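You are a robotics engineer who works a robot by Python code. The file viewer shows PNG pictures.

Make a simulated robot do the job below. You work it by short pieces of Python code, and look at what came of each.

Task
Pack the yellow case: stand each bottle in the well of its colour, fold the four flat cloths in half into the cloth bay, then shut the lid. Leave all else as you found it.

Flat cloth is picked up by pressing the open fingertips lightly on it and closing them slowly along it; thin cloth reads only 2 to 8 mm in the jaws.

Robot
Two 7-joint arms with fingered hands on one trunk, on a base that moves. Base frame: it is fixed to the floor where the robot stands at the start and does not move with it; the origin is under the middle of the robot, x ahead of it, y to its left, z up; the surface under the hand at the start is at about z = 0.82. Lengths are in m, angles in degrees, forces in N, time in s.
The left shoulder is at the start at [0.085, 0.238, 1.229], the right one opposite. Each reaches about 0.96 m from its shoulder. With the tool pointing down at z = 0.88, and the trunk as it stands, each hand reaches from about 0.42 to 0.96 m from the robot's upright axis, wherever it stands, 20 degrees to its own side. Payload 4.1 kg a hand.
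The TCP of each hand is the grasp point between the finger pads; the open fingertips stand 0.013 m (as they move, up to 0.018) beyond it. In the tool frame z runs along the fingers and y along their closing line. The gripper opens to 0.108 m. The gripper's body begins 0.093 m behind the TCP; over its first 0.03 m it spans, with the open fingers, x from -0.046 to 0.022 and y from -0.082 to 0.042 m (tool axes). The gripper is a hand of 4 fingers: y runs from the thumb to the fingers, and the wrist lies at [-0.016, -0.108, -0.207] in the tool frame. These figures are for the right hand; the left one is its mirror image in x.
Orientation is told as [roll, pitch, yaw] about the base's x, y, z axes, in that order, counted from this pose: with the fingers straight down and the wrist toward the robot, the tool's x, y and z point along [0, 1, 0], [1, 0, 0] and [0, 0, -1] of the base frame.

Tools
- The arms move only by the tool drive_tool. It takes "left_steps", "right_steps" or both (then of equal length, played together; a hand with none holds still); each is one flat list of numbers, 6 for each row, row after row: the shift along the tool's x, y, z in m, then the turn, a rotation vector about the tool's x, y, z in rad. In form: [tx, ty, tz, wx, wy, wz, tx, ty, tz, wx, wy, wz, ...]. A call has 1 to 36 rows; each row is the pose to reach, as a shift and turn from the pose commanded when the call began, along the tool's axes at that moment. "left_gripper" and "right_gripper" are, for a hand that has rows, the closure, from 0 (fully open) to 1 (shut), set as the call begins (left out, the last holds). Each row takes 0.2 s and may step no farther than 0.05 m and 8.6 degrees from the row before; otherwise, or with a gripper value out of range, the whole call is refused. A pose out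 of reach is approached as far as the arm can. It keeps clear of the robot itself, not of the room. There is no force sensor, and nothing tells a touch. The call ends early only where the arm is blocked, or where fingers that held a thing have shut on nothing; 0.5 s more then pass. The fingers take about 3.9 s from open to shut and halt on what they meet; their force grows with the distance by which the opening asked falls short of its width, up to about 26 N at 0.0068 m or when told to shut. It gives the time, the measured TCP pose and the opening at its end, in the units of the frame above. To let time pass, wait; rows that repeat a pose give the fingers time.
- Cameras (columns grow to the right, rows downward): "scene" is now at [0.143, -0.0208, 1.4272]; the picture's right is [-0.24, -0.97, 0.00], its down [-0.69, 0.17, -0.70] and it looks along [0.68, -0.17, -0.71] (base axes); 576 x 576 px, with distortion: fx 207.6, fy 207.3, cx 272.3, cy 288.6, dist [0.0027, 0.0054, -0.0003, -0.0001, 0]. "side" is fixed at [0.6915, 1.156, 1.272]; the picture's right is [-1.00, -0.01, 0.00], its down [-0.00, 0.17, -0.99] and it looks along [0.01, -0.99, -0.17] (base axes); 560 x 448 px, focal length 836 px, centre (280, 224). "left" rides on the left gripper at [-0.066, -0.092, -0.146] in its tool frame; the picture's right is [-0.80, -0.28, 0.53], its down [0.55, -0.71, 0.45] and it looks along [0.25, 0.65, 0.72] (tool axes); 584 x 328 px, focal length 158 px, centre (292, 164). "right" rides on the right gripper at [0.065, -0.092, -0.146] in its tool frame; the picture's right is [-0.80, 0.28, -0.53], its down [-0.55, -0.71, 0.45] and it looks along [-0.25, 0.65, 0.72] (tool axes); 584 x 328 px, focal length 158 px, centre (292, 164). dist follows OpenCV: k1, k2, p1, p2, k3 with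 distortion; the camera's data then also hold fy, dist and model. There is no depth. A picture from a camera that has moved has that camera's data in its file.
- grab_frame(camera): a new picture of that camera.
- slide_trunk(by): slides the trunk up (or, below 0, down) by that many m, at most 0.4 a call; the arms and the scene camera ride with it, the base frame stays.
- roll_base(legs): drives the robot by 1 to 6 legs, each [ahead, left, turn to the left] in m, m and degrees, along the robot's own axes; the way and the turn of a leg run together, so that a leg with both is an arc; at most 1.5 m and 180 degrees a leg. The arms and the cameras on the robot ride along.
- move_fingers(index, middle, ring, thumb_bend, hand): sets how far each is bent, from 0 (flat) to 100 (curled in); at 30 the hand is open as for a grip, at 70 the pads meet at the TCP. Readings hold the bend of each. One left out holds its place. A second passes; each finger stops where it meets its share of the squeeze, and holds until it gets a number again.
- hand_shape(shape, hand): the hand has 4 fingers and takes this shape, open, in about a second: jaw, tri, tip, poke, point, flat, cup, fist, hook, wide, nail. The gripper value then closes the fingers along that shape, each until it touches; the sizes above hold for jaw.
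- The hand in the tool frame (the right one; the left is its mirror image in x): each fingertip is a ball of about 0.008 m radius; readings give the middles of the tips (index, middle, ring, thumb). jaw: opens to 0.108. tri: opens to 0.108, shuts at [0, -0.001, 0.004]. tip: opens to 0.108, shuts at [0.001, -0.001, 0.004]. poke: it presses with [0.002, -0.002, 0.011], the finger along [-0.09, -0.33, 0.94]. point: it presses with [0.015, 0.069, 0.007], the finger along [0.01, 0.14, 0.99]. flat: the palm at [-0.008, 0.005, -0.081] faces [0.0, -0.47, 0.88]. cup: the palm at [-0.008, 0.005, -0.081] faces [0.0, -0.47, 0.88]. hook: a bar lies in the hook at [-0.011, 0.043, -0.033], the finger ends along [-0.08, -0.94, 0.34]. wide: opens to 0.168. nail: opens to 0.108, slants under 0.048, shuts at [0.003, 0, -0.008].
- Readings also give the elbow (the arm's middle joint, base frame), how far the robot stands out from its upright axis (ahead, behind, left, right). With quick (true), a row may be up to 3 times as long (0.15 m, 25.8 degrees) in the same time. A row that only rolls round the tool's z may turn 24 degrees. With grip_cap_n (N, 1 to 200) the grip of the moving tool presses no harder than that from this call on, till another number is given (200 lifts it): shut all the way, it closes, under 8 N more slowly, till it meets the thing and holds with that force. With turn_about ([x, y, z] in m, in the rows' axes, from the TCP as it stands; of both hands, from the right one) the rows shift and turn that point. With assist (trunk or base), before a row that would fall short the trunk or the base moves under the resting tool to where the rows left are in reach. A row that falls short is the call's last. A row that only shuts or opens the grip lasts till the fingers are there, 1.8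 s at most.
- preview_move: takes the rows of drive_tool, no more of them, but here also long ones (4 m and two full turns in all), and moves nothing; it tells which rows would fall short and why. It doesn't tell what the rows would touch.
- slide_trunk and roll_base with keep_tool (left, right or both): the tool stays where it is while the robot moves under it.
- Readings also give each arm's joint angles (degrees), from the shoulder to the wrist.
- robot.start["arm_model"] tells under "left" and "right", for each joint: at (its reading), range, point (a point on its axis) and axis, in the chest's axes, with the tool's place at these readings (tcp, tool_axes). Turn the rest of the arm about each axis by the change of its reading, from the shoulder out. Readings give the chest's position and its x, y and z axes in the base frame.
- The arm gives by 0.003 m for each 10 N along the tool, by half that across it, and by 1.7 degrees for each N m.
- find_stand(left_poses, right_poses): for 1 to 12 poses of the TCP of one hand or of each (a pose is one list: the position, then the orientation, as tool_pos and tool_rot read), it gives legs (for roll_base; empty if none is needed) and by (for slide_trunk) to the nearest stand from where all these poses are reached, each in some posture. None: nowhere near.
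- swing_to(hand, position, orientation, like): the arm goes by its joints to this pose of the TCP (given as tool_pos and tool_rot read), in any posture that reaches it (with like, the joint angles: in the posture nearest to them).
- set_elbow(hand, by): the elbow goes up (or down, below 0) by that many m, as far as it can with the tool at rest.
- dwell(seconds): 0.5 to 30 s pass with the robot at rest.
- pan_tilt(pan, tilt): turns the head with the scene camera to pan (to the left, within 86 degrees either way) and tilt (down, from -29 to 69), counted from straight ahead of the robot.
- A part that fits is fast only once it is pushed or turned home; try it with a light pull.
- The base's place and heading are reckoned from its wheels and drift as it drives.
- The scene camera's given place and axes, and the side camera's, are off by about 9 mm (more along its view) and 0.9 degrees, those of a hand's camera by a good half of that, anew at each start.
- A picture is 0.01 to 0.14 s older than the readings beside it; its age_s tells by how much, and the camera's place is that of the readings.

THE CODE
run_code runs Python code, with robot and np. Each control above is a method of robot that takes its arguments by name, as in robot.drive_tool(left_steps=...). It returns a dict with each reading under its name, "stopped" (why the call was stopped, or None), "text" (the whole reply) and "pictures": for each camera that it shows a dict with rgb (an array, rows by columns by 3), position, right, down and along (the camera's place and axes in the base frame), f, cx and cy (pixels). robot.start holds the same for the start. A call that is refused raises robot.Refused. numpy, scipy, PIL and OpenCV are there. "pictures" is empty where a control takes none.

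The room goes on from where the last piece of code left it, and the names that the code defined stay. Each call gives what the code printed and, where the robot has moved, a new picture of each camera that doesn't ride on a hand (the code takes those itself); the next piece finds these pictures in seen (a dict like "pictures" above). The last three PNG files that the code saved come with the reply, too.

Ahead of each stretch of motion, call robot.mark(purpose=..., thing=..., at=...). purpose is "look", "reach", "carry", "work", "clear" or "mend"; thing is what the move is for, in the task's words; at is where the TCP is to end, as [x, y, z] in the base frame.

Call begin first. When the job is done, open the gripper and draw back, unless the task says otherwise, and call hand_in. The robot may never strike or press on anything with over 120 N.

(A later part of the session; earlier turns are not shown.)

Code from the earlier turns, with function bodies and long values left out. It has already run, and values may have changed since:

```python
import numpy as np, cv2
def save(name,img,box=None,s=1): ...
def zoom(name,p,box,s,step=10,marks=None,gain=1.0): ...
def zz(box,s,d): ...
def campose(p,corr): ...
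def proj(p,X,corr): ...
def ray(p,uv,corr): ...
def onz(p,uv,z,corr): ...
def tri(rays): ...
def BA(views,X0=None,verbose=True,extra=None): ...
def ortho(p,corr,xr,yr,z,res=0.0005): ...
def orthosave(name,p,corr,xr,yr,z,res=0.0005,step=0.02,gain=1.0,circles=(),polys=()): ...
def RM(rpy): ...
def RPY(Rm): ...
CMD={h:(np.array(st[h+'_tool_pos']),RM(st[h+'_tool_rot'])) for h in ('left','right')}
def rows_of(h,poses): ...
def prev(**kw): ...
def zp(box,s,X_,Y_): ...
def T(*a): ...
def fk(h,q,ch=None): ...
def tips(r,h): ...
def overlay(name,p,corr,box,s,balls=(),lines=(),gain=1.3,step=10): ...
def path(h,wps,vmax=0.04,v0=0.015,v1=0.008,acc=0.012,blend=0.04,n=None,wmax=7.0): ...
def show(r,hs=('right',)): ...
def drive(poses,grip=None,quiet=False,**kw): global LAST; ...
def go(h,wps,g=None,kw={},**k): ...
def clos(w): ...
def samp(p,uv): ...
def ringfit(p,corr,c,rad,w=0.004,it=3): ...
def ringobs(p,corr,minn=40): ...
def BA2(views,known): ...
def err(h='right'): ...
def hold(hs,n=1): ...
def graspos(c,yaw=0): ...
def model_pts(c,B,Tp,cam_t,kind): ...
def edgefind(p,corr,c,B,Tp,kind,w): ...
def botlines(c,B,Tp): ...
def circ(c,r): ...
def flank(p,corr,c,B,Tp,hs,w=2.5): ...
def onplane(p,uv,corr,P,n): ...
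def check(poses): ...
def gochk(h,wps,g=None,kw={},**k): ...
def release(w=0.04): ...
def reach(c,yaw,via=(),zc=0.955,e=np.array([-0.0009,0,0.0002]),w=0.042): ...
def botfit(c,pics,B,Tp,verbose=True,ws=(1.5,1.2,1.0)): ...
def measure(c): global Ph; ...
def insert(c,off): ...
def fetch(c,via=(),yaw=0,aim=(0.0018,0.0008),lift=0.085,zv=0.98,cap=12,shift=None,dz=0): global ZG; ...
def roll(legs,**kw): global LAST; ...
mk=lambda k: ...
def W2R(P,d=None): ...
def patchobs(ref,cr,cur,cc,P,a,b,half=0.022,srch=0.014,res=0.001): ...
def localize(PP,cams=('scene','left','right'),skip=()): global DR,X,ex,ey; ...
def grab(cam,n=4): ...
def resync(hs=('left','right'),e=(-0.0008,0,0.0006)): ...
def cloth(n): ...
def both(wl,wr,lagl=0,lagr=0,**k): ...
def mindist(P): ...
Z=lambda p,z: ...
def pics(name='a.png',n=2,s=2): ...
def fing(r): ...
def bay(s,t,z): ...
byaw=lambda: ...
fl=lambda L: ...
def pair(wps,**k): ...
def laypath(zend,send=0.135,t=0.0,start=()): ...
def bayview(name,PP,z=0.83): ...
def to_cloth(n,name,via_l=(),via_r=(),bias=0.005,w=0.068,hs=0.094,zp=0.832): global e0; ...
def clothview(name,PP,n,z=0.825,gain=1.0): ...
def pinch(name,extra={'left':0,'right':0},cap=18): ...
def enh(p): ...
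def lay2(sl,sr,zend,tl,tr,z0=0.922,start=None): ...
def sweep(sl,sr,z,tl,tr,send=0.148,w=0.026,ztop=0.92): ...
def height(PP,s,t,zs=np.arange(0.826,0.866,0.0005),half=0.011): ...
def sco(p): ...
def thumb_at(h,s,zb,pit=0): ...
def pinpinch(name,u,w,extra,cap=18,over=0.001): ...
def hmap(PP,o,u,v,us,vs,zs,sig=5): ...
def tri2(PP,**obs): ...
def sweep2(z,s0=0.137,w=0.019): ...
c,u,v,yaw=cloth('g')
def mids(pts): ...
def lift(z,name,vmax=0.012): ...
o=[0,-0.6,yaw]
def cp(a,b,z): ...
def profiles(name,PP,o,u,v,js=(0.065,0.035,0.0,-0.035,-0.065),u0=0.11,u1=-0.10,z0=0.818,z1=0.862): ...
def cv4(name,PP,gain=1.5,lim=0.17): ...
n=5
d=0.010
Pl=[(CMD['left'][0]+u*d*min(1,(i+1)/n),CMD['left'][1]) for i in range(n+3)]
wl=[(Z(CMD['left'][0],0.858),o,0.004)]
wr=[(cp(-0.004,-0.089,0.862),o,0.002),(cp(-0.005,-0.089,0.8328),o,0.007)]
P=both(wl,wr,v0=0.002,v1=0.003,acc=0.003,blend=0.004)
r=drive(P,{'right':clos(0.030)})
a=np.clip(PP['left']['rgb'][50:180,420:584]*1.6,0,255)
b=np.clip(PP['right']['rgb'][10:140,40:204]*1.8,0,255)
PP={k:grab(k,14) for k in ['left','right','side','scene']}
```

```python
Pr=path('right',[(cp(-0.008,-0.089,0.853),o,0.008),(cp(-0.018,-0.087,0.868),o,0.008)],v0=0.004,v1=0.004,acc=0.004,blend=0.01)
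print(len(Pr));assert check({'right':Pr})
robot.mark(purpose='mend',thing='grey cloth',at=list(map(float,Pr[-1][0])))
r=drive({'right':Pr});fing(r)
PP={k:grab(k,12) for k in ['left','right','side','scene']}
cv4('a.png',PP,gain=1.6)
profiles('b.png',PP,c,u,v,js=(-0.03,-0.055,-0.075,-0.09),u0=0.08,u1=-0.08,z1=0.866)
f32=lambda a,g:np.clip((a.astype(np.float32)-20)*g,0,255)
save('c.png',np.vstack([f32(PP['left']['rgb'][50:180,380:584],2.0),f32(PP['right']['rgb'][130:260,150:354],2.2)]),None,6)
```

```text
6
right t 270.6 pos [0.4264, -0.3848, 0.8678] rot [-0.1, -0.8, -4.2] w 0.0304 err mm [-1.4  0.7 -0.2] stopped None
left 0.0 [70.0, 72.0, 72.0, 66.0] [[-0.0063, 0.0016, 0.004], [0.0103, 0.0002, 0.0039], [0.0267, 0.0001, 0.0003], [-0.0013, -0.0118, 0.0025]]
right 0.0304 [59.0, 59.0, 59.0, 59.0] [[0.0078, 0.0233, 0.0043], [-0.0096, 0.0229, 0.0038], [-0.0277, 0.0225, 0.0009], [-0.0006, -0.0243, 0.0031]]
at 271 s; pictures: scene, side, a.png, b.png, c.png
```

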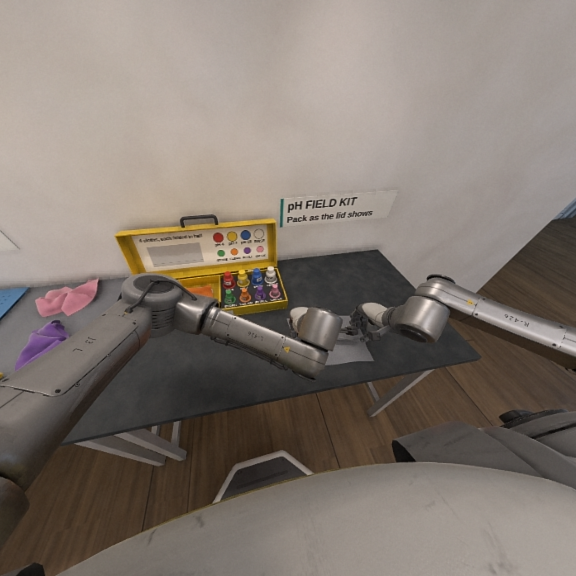

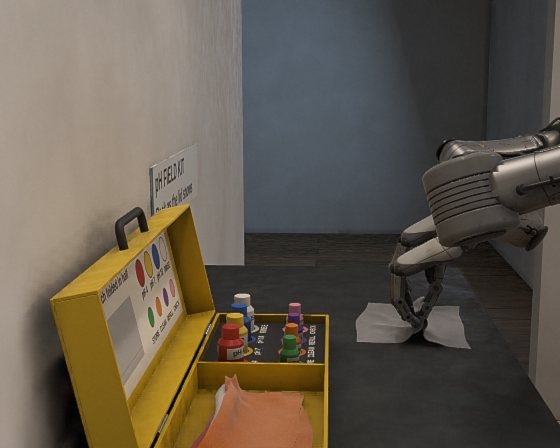

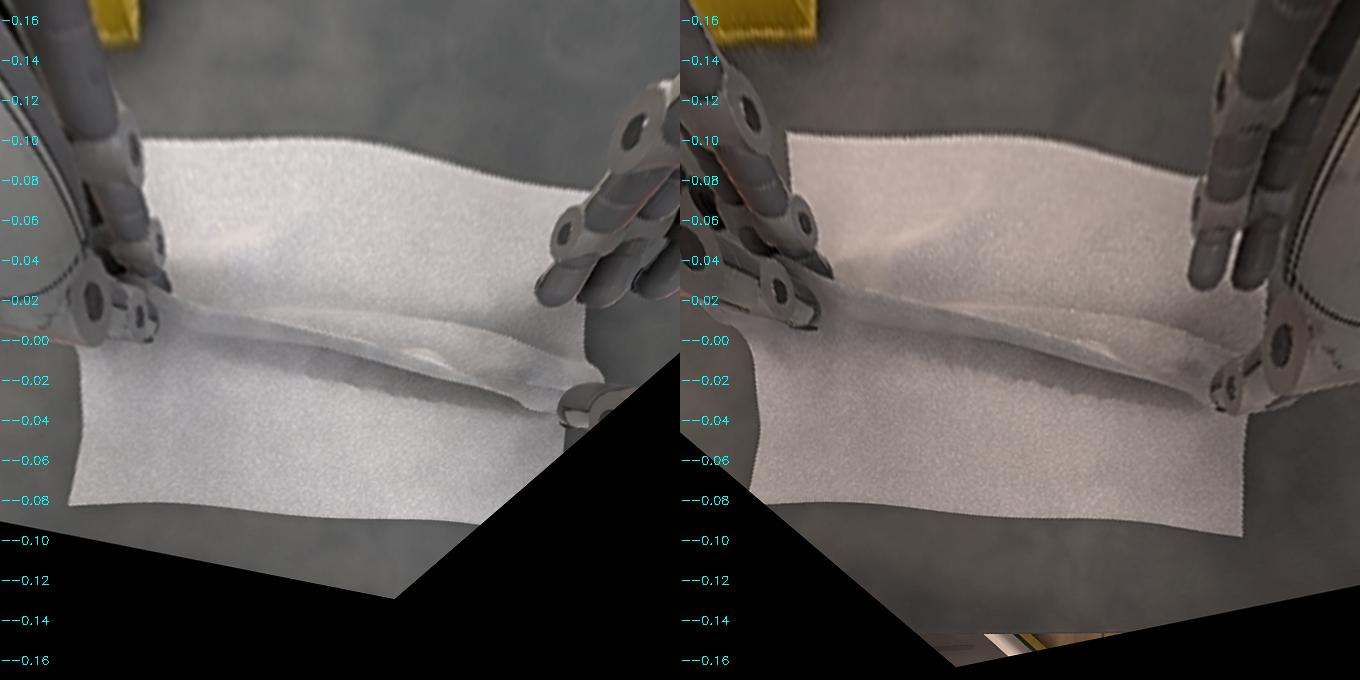

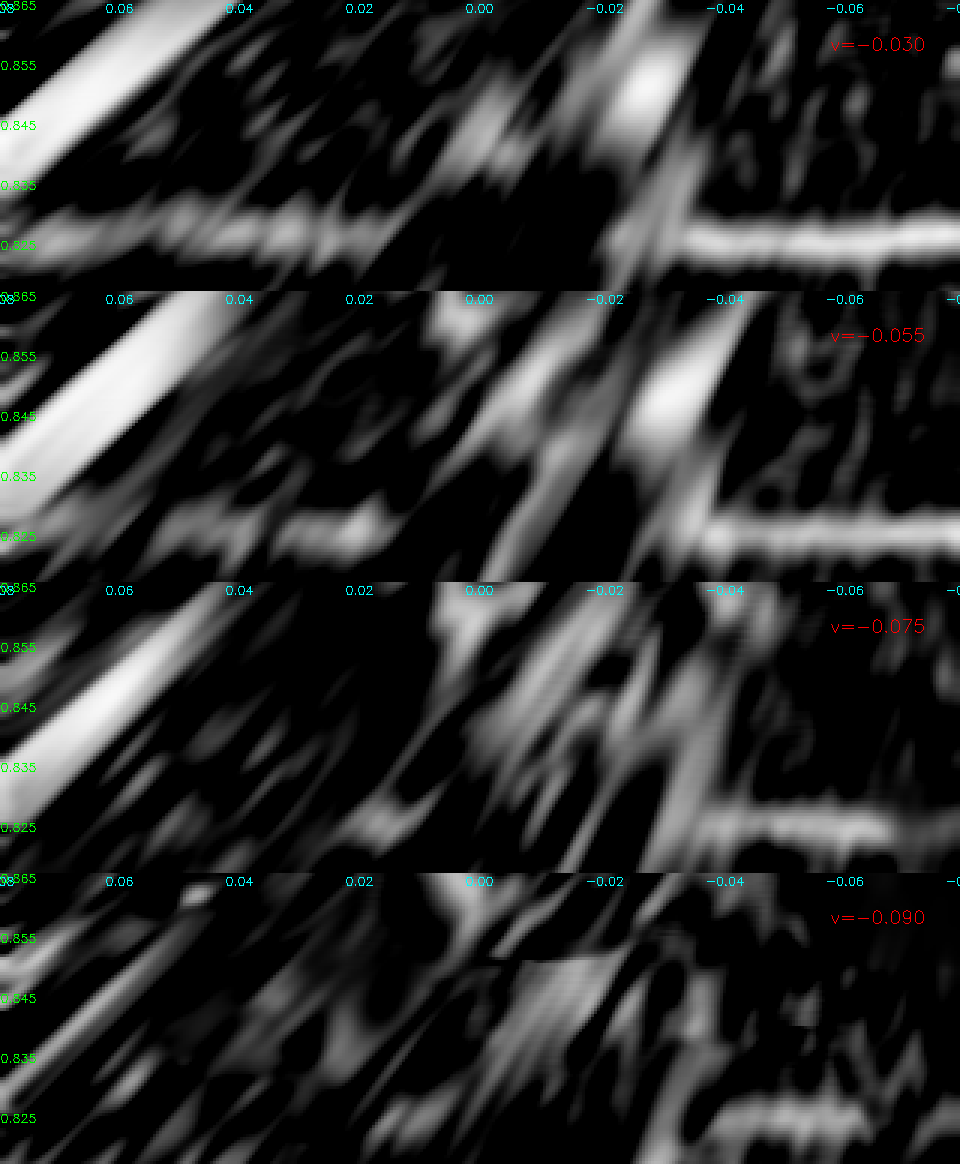

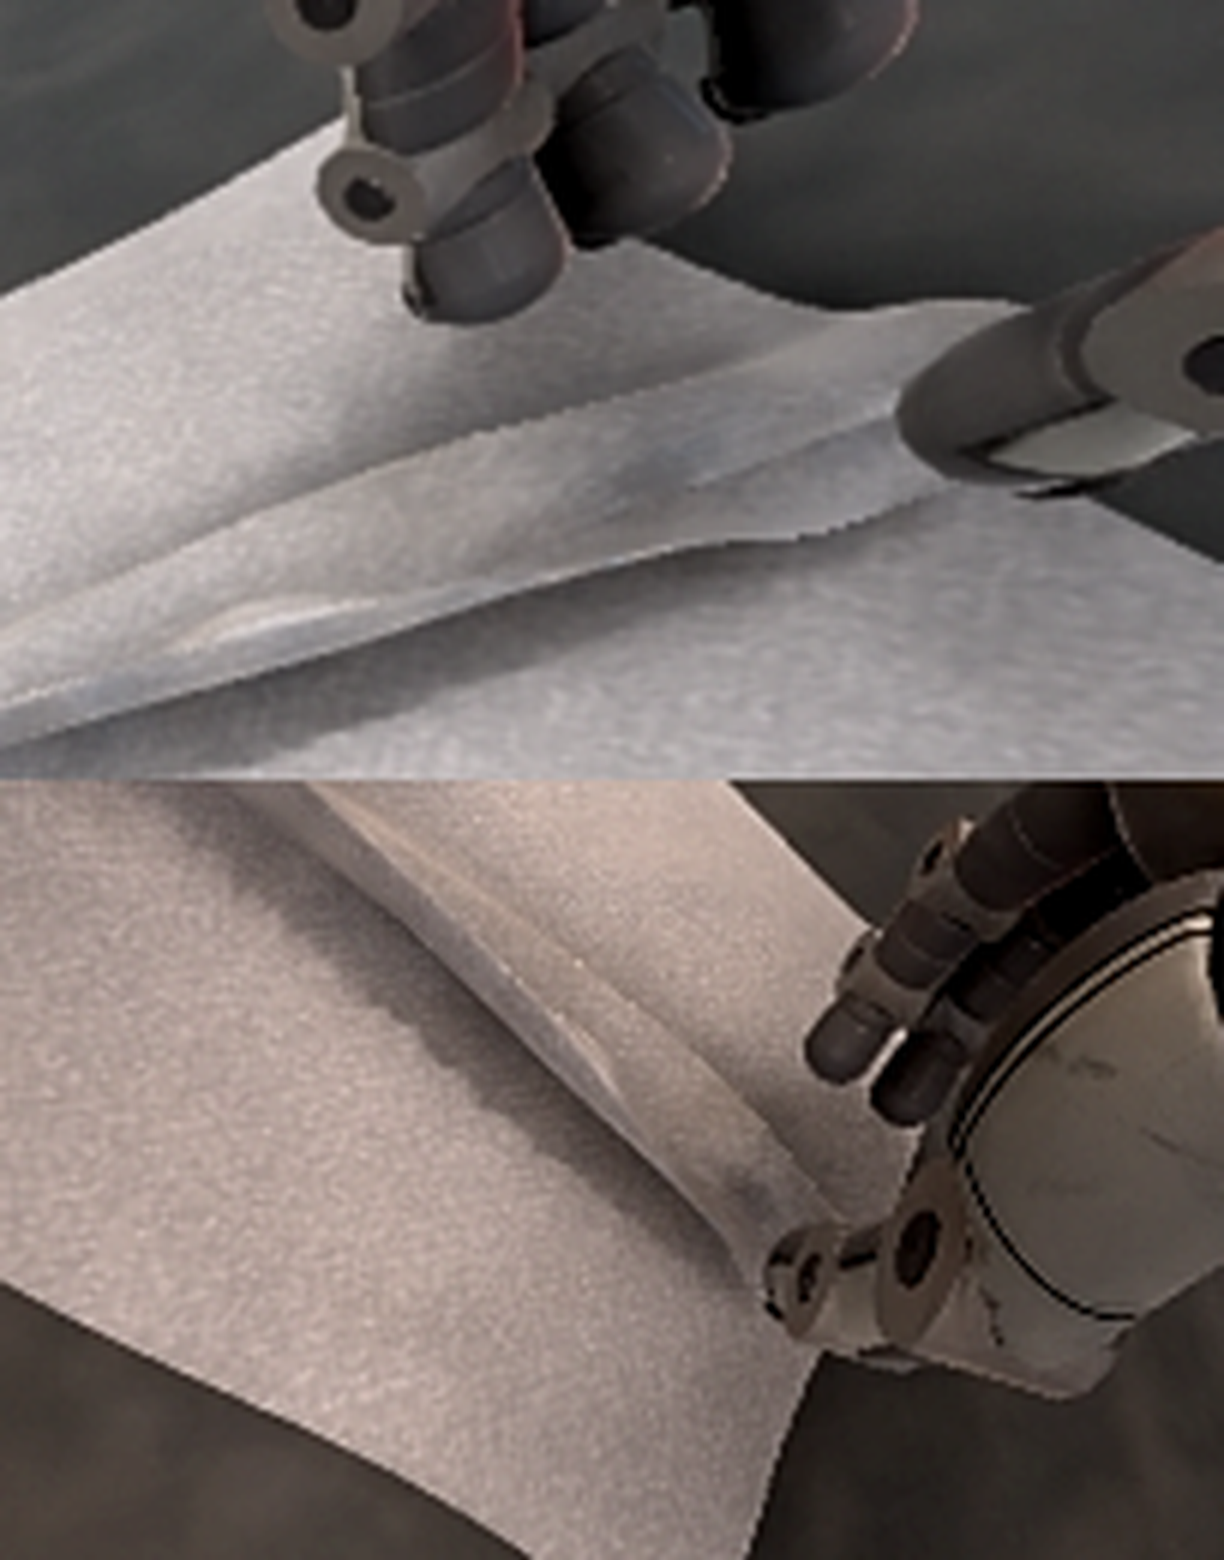

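```python
Pr=path('right',[(cp(-0.018,-0.089,0.861),o,0.003),(cp(-0.0175,-0.089,0.836),o,0.008)],v0=0.002,v1=0.003,acc=0.003,blend=0.004)
print(len(Pr));assert check({'right':Pr})
robot.mark(purpose='mend',thing='grey cloth',at=list(map(float,Pr[-1][0])))
r=drive({'right':Pr},{'right':clos(0.045)});fing(r)
P1={k:grab(k,3) for k in ['left','right']}
print((tips(r,'right')-c)@np.array([u,v,[0,0,1]]).T)
save('c.png',np.vstack([f32(P1['left']['rgb'][50:180,380:584],2.0),f32(P1['right']['rgb'][130:260,150:354],2.2)]),None,6)
```

```text
7
right t 272.5 pos [0.4266, -0.3874, 0.8361] rot [-0.1, -0.7, -4.2] w 0.0432 err mm [-1.6  0.1  0.1] stopped None
left 0.0 [70.0, 72.0, 72.0, 66.0] [[-0.0063, 0.0016, 0.004], [0.0103, 0.0002, 0.0039], [0.0267, 0.0001, 0.0003], [-0.0013, -0.0118, 0.0025]]
right 0.0432 [54.0, 54.0, 53.0, 54.0] [[0.0083, 0.0299, 0.0038], [-0.0091, 0.0307, 0.0042], [-0.0281, 0.0311, 0.0002], [-0.003, -0.0314, 0.0032]]
[[ 0.0109 -0.0808  0.0079]
 [ 0.0116 -0.0982  0.0076]
 [ 0.0119 -0.1172  0.0116]
 [-0.0505 -0.092   0.0078]]
at 272 s; pictures: scene, side, c.png
```

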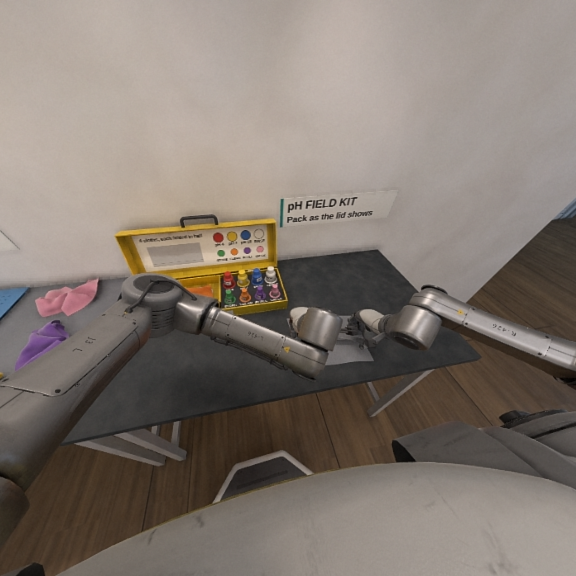

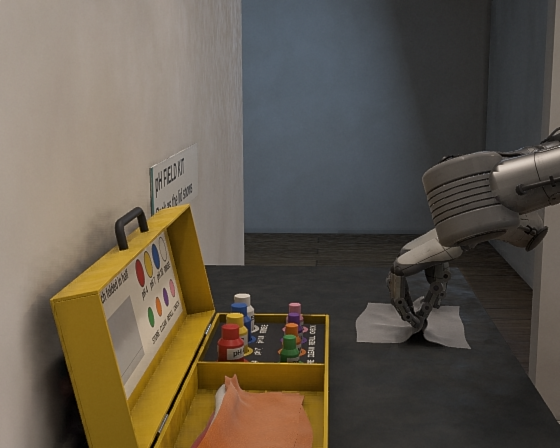

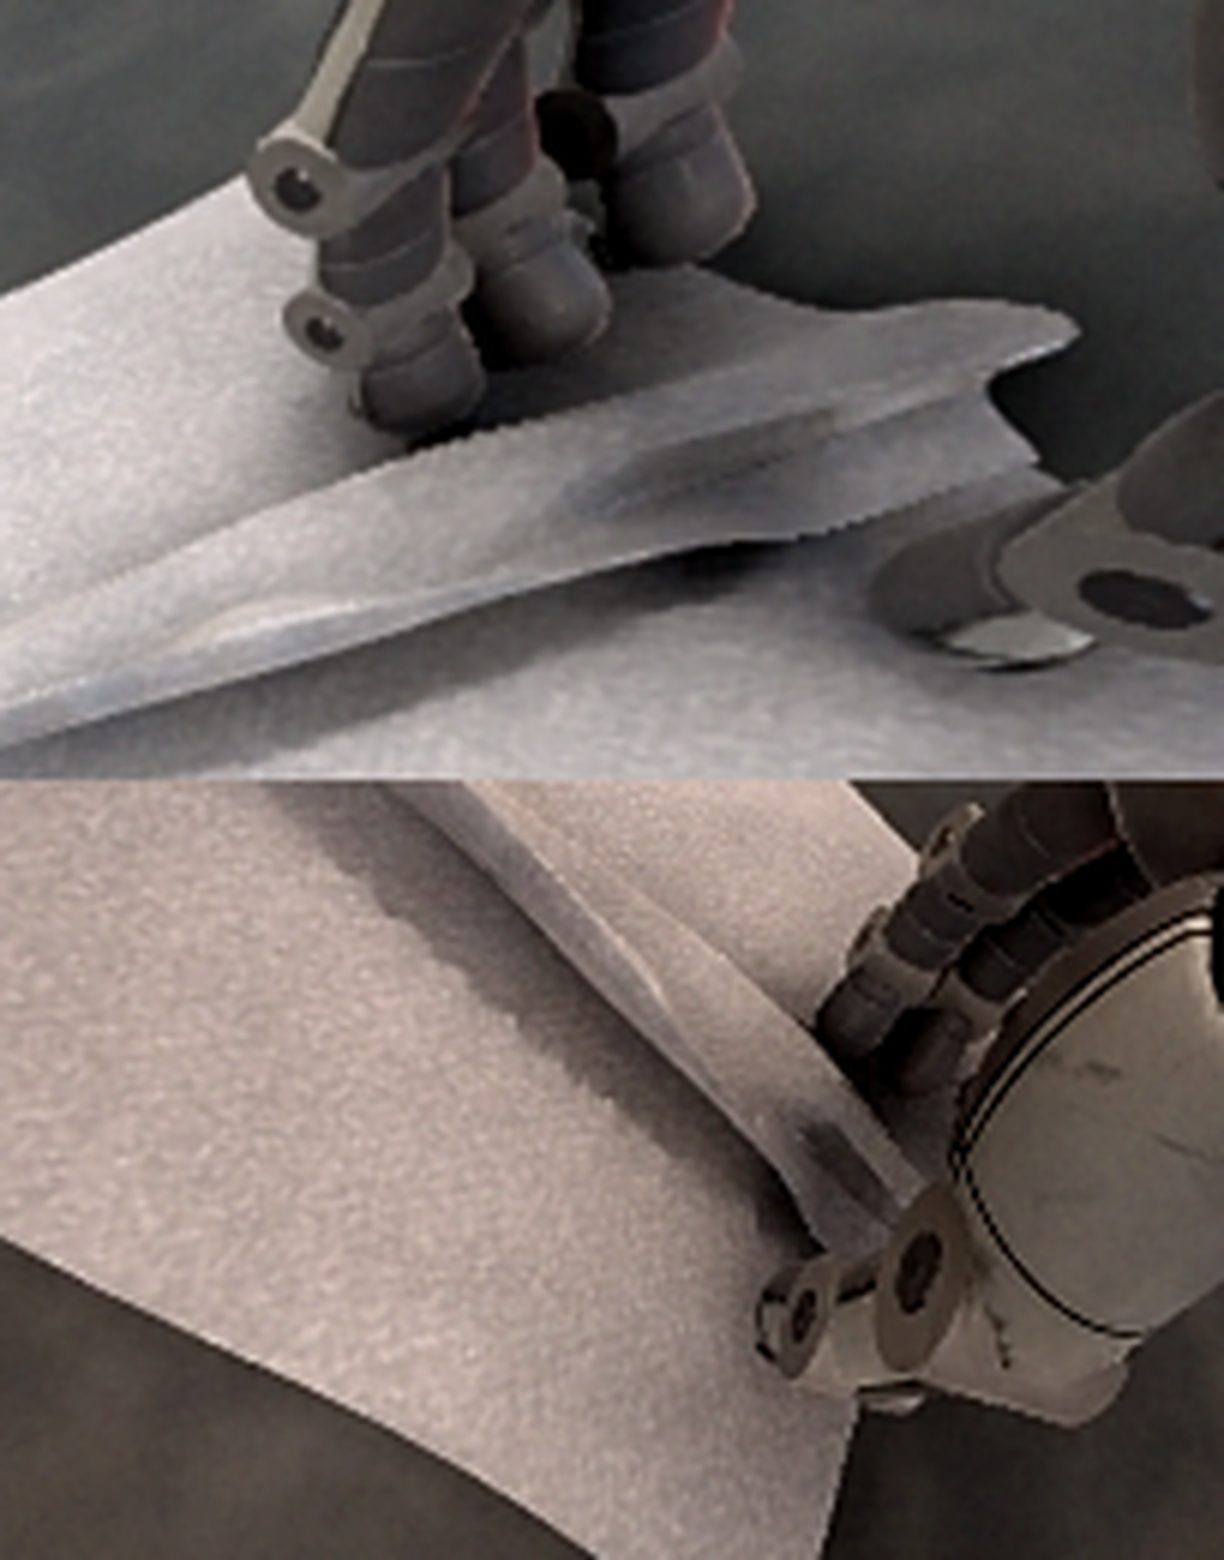

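```python
sep=0.089+0.078
ob=[0,-0.6,byaw()]
print(prev(left=[(CMD['left'][0],o),(cp(0.007,0.089,0.858),o),(cp(0.015,0.089,0.95),o),(np.array([0.56,-0.1+sep/2,0.965]),o),(bay(-0.05,sep/2,0.963),ob),(bay(0.137,sep/2,0.86),ob),(bay(0.159,sep/2,0.89),ob)],
  right=[(cp(-0.0175,-0.078,0.836),o),(cp(0.0,-0.078,0.836),o),(cp(0.012,-0.078,0.95),o),(np.array([0.55,-0.1-sep/2,0.965]),o),(bay(-0.05,-sep/2,0.963),ob),(bay(0.137,-sep/2,0.86),ob),(bay(0.159,-sep/2,0.89),ob)]))
sc=grab('scene',6);save('a.png',sc['rgb'][290:390,280:400],None,9)
```

```text
every row is in reach
left fingertips at the last pose, as now bent (base frame): [[0.8, 0.256, 0.886], [0.799, 0.272, 0.886], [0.8, 0.289, 0.89], [0.787, 0.262, 0.888]]
right fingertips at the last pose, as now bent (base frame): [[0.818, 0.103, 0.887], [0.817, 0.086, 0.887], [0.817, 0.067, 0.891], [0.757, 0.096, 0.887]]
at 272 s; pictures: scene, side, a.png
```

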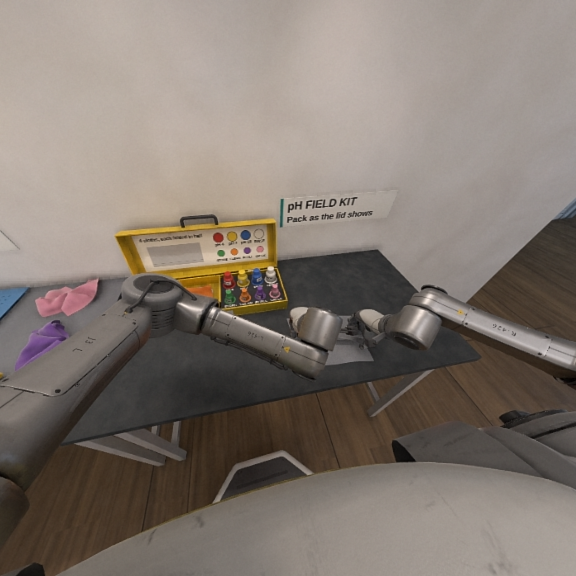

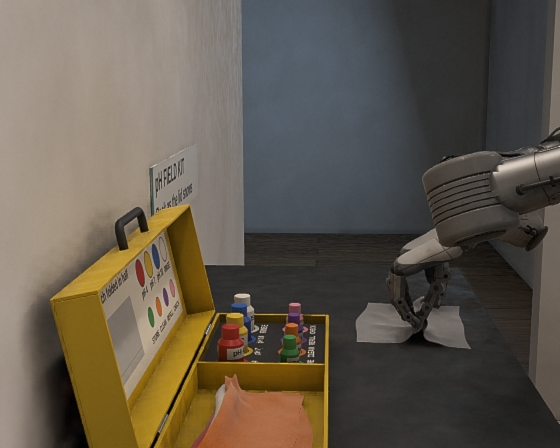

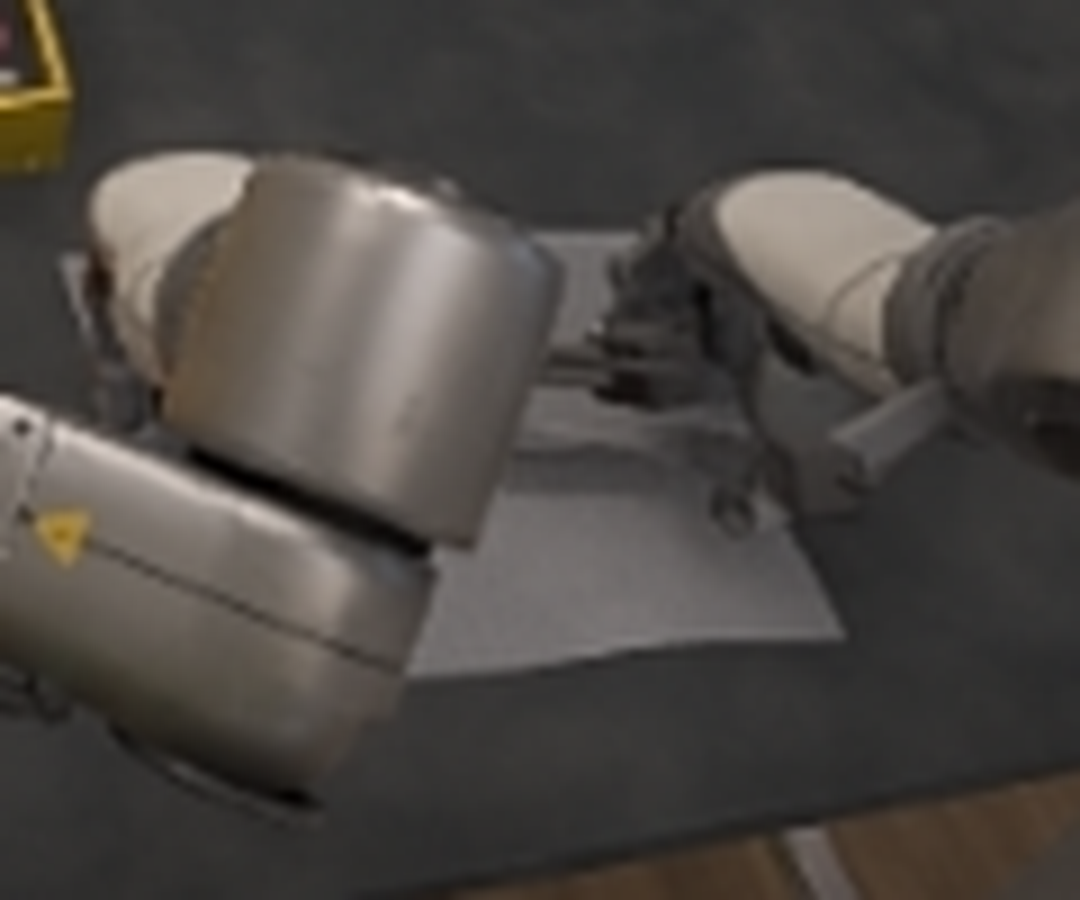

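```python
us_=[-0.0175,-0.0175,-0.016,-0.013,-0.010,-0.007,-0.004,-0.002,-0.001,-0.001,-0.001]
vs_=[-0.084,-0.080]+[-0.080]*9
Pr=[(cp(a,b,0.8356),RM(o)) for a,b in zip(us_,vs_)]
assert check({'right':Pr})
robot.mark(purpose='work',thing='grey cloth',at=list(map(float,Pr[-1][0])))
r=drive({'right':Pr},{'right':1},grip_cap_n=18);fing(r)
P1={k:grab(k,3) for k in ['left','right']}
cv4('a.png',P1,gain=1.6)
save('c.png',np.vstack([f32(P1['left']['rgb'][60:190,380:584],2.0),f32(P1['right']['rgb'][130:260,150:354],2.2)]),None,6)
```

```text
right t 275.2 pos [0.4433, -0.3795, 0.8362] rot [-0.1, -0.7, -4.2] w 0.0 err mm [-2.   0.2  0.6] stopped None
left 0.0 [70.0, 72.0, 72.0, 66.0] [[-0.0063, 0.0016, 0.004], [0.0103, 0.0002, 0.0039], [0.0267, 0.0001, 0.0003], [-0.0013, -0.0118, 0.0025]]
right 0.0 [70.0, 70.0, 72.0, 70.0] [[0.0084, 0.0002, 0.002], [-0.0084, 0.0046, 0.0062], [-0.028, -0.0007, 0.001], [-0.0002, -0.0125, 0.004]]
at 275 s; pictures: scene, side, a.png, c.png
```

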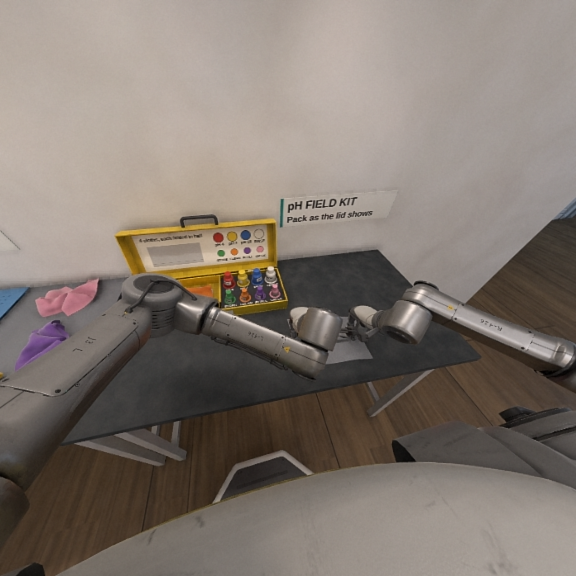

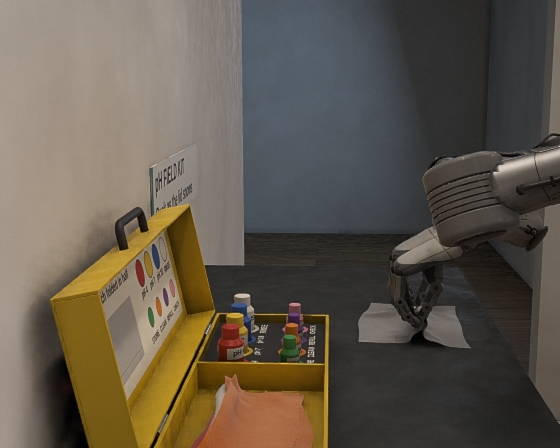

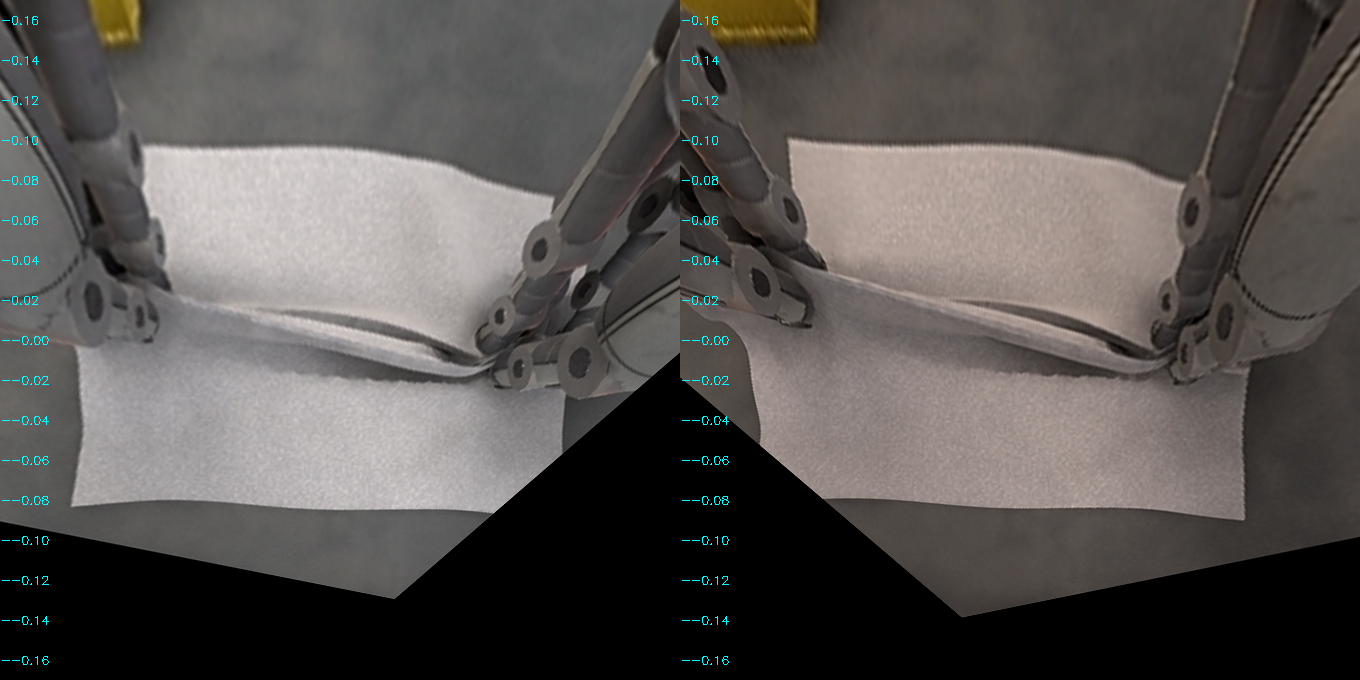

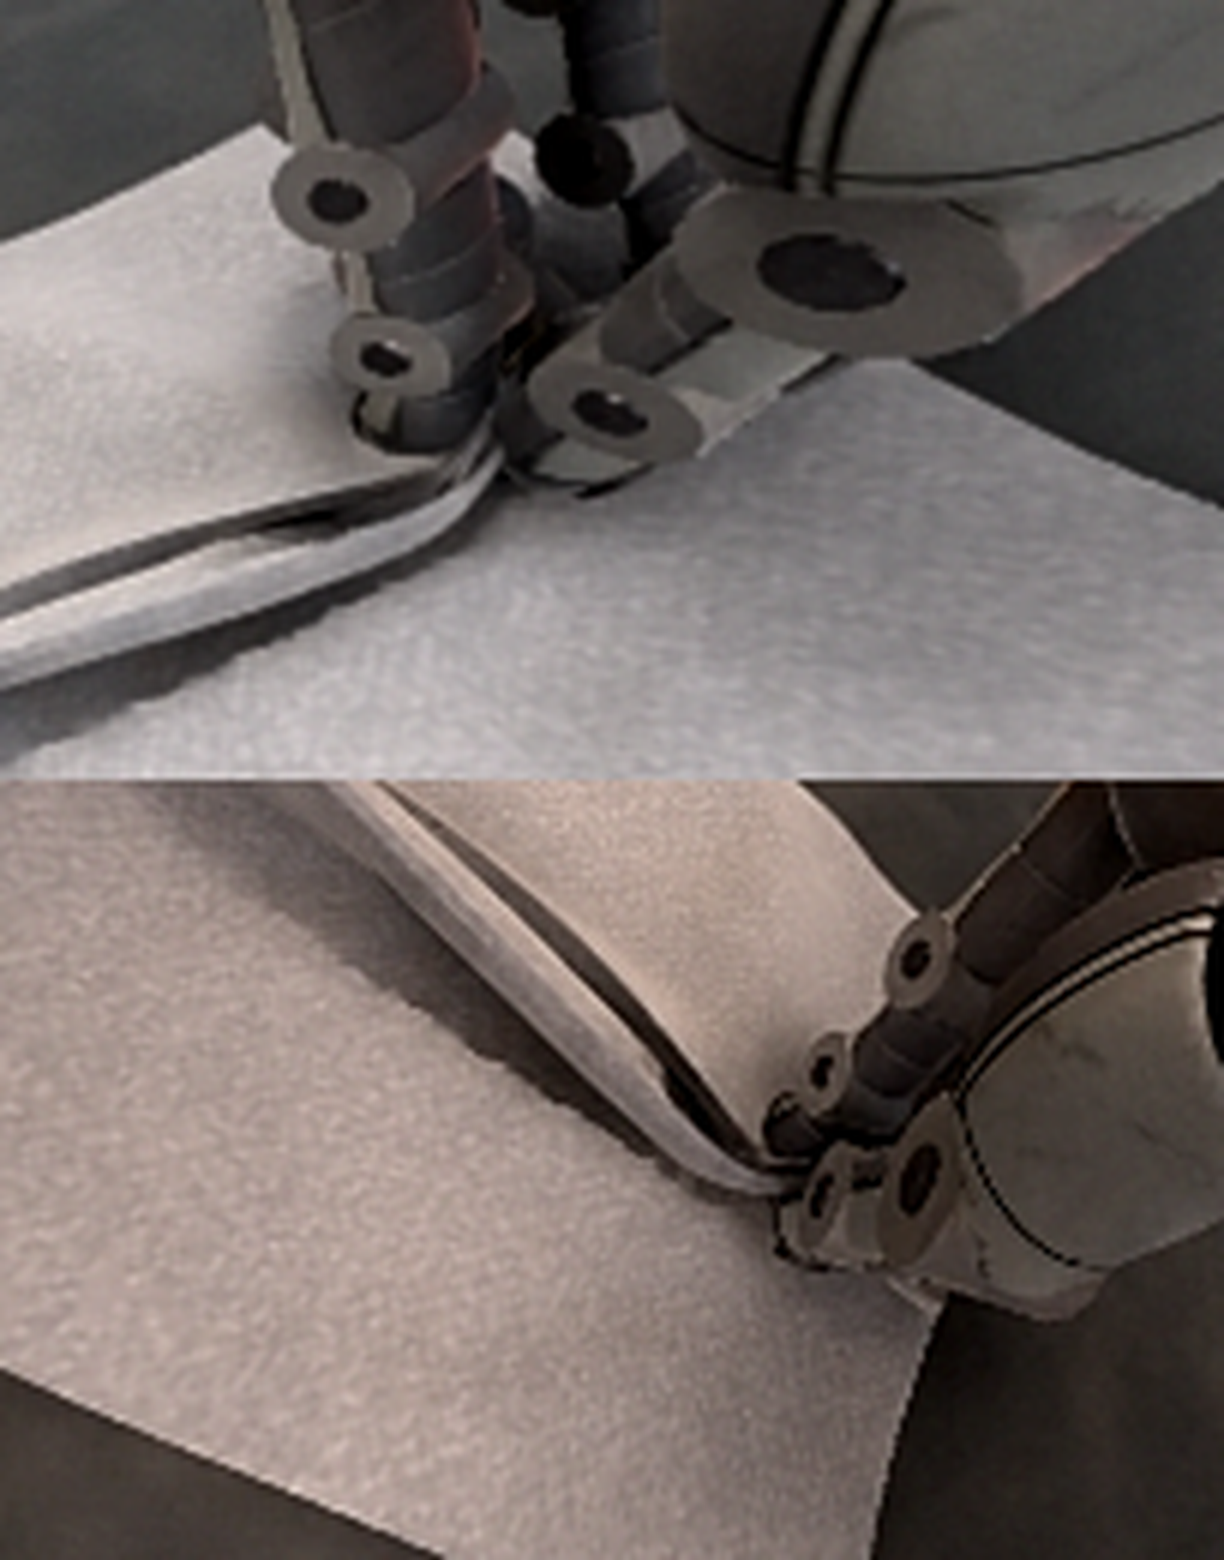

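```python
wl=[(Z(CMD['left'][0],0.895),o,0.008)];wr=[(cp(0.002,-0.080,0.895),o,0.012)]
P=both(wl,wr,v0=0.003,v1=0.008,acc=0.004,lagl=1);print(len(P['left']));assert check(P)
robot.mark(purpose='work',thing='grey cloth',at=list(map(float,P['right'][-1][0])))
r=drive(P);fing(r)
PP=pics('a.png',n=4)
save('b.png',np.vstack([f32(PP['left']['rgb'][60:230,300:584],1.7),f32(PP['right']['rgb'][70:240,40:324],2.0)]),None,4.5)
save('c.png',np.clip(PP['side']['rgb'][250:360,340:500]*1.5,0,255),None,8)
```

```text
6
left t 277.1 pos [0.4648, -0.2117, 0.8942] rot [0.0, -0.7, -4.1] w 0.0 err mm [-0.5 -0.  -0.8] stopped None
right t 277.1 pos [0.4464, -0.3799, 0.8949] rot [-0.2, -0.8, -4.2] w 0.0 err mm [-1.9  0.  -0.1] stopped None
left 0.0 [70.0, 72.0, 72.0, 66.0] [[-0.0063, 0.0016, 0.004], [0.0103, 0.0002, 0.0039], [0.0267, 0.0001, 0.0003], [-0.0013, -0.0118, 0.0025]]
right 0.0 [71.0, 70.0, 72.0, 70.0] [[0.0108, -0.0015, 0.0026], [-0.0084, 0.0046, 0.0062], [-0.028, -0.0007, 0.001], [-0.0002, -0.0125, 0.004]]
at 277 s; pictures: scene, side, a.png, b.png, c.png
```

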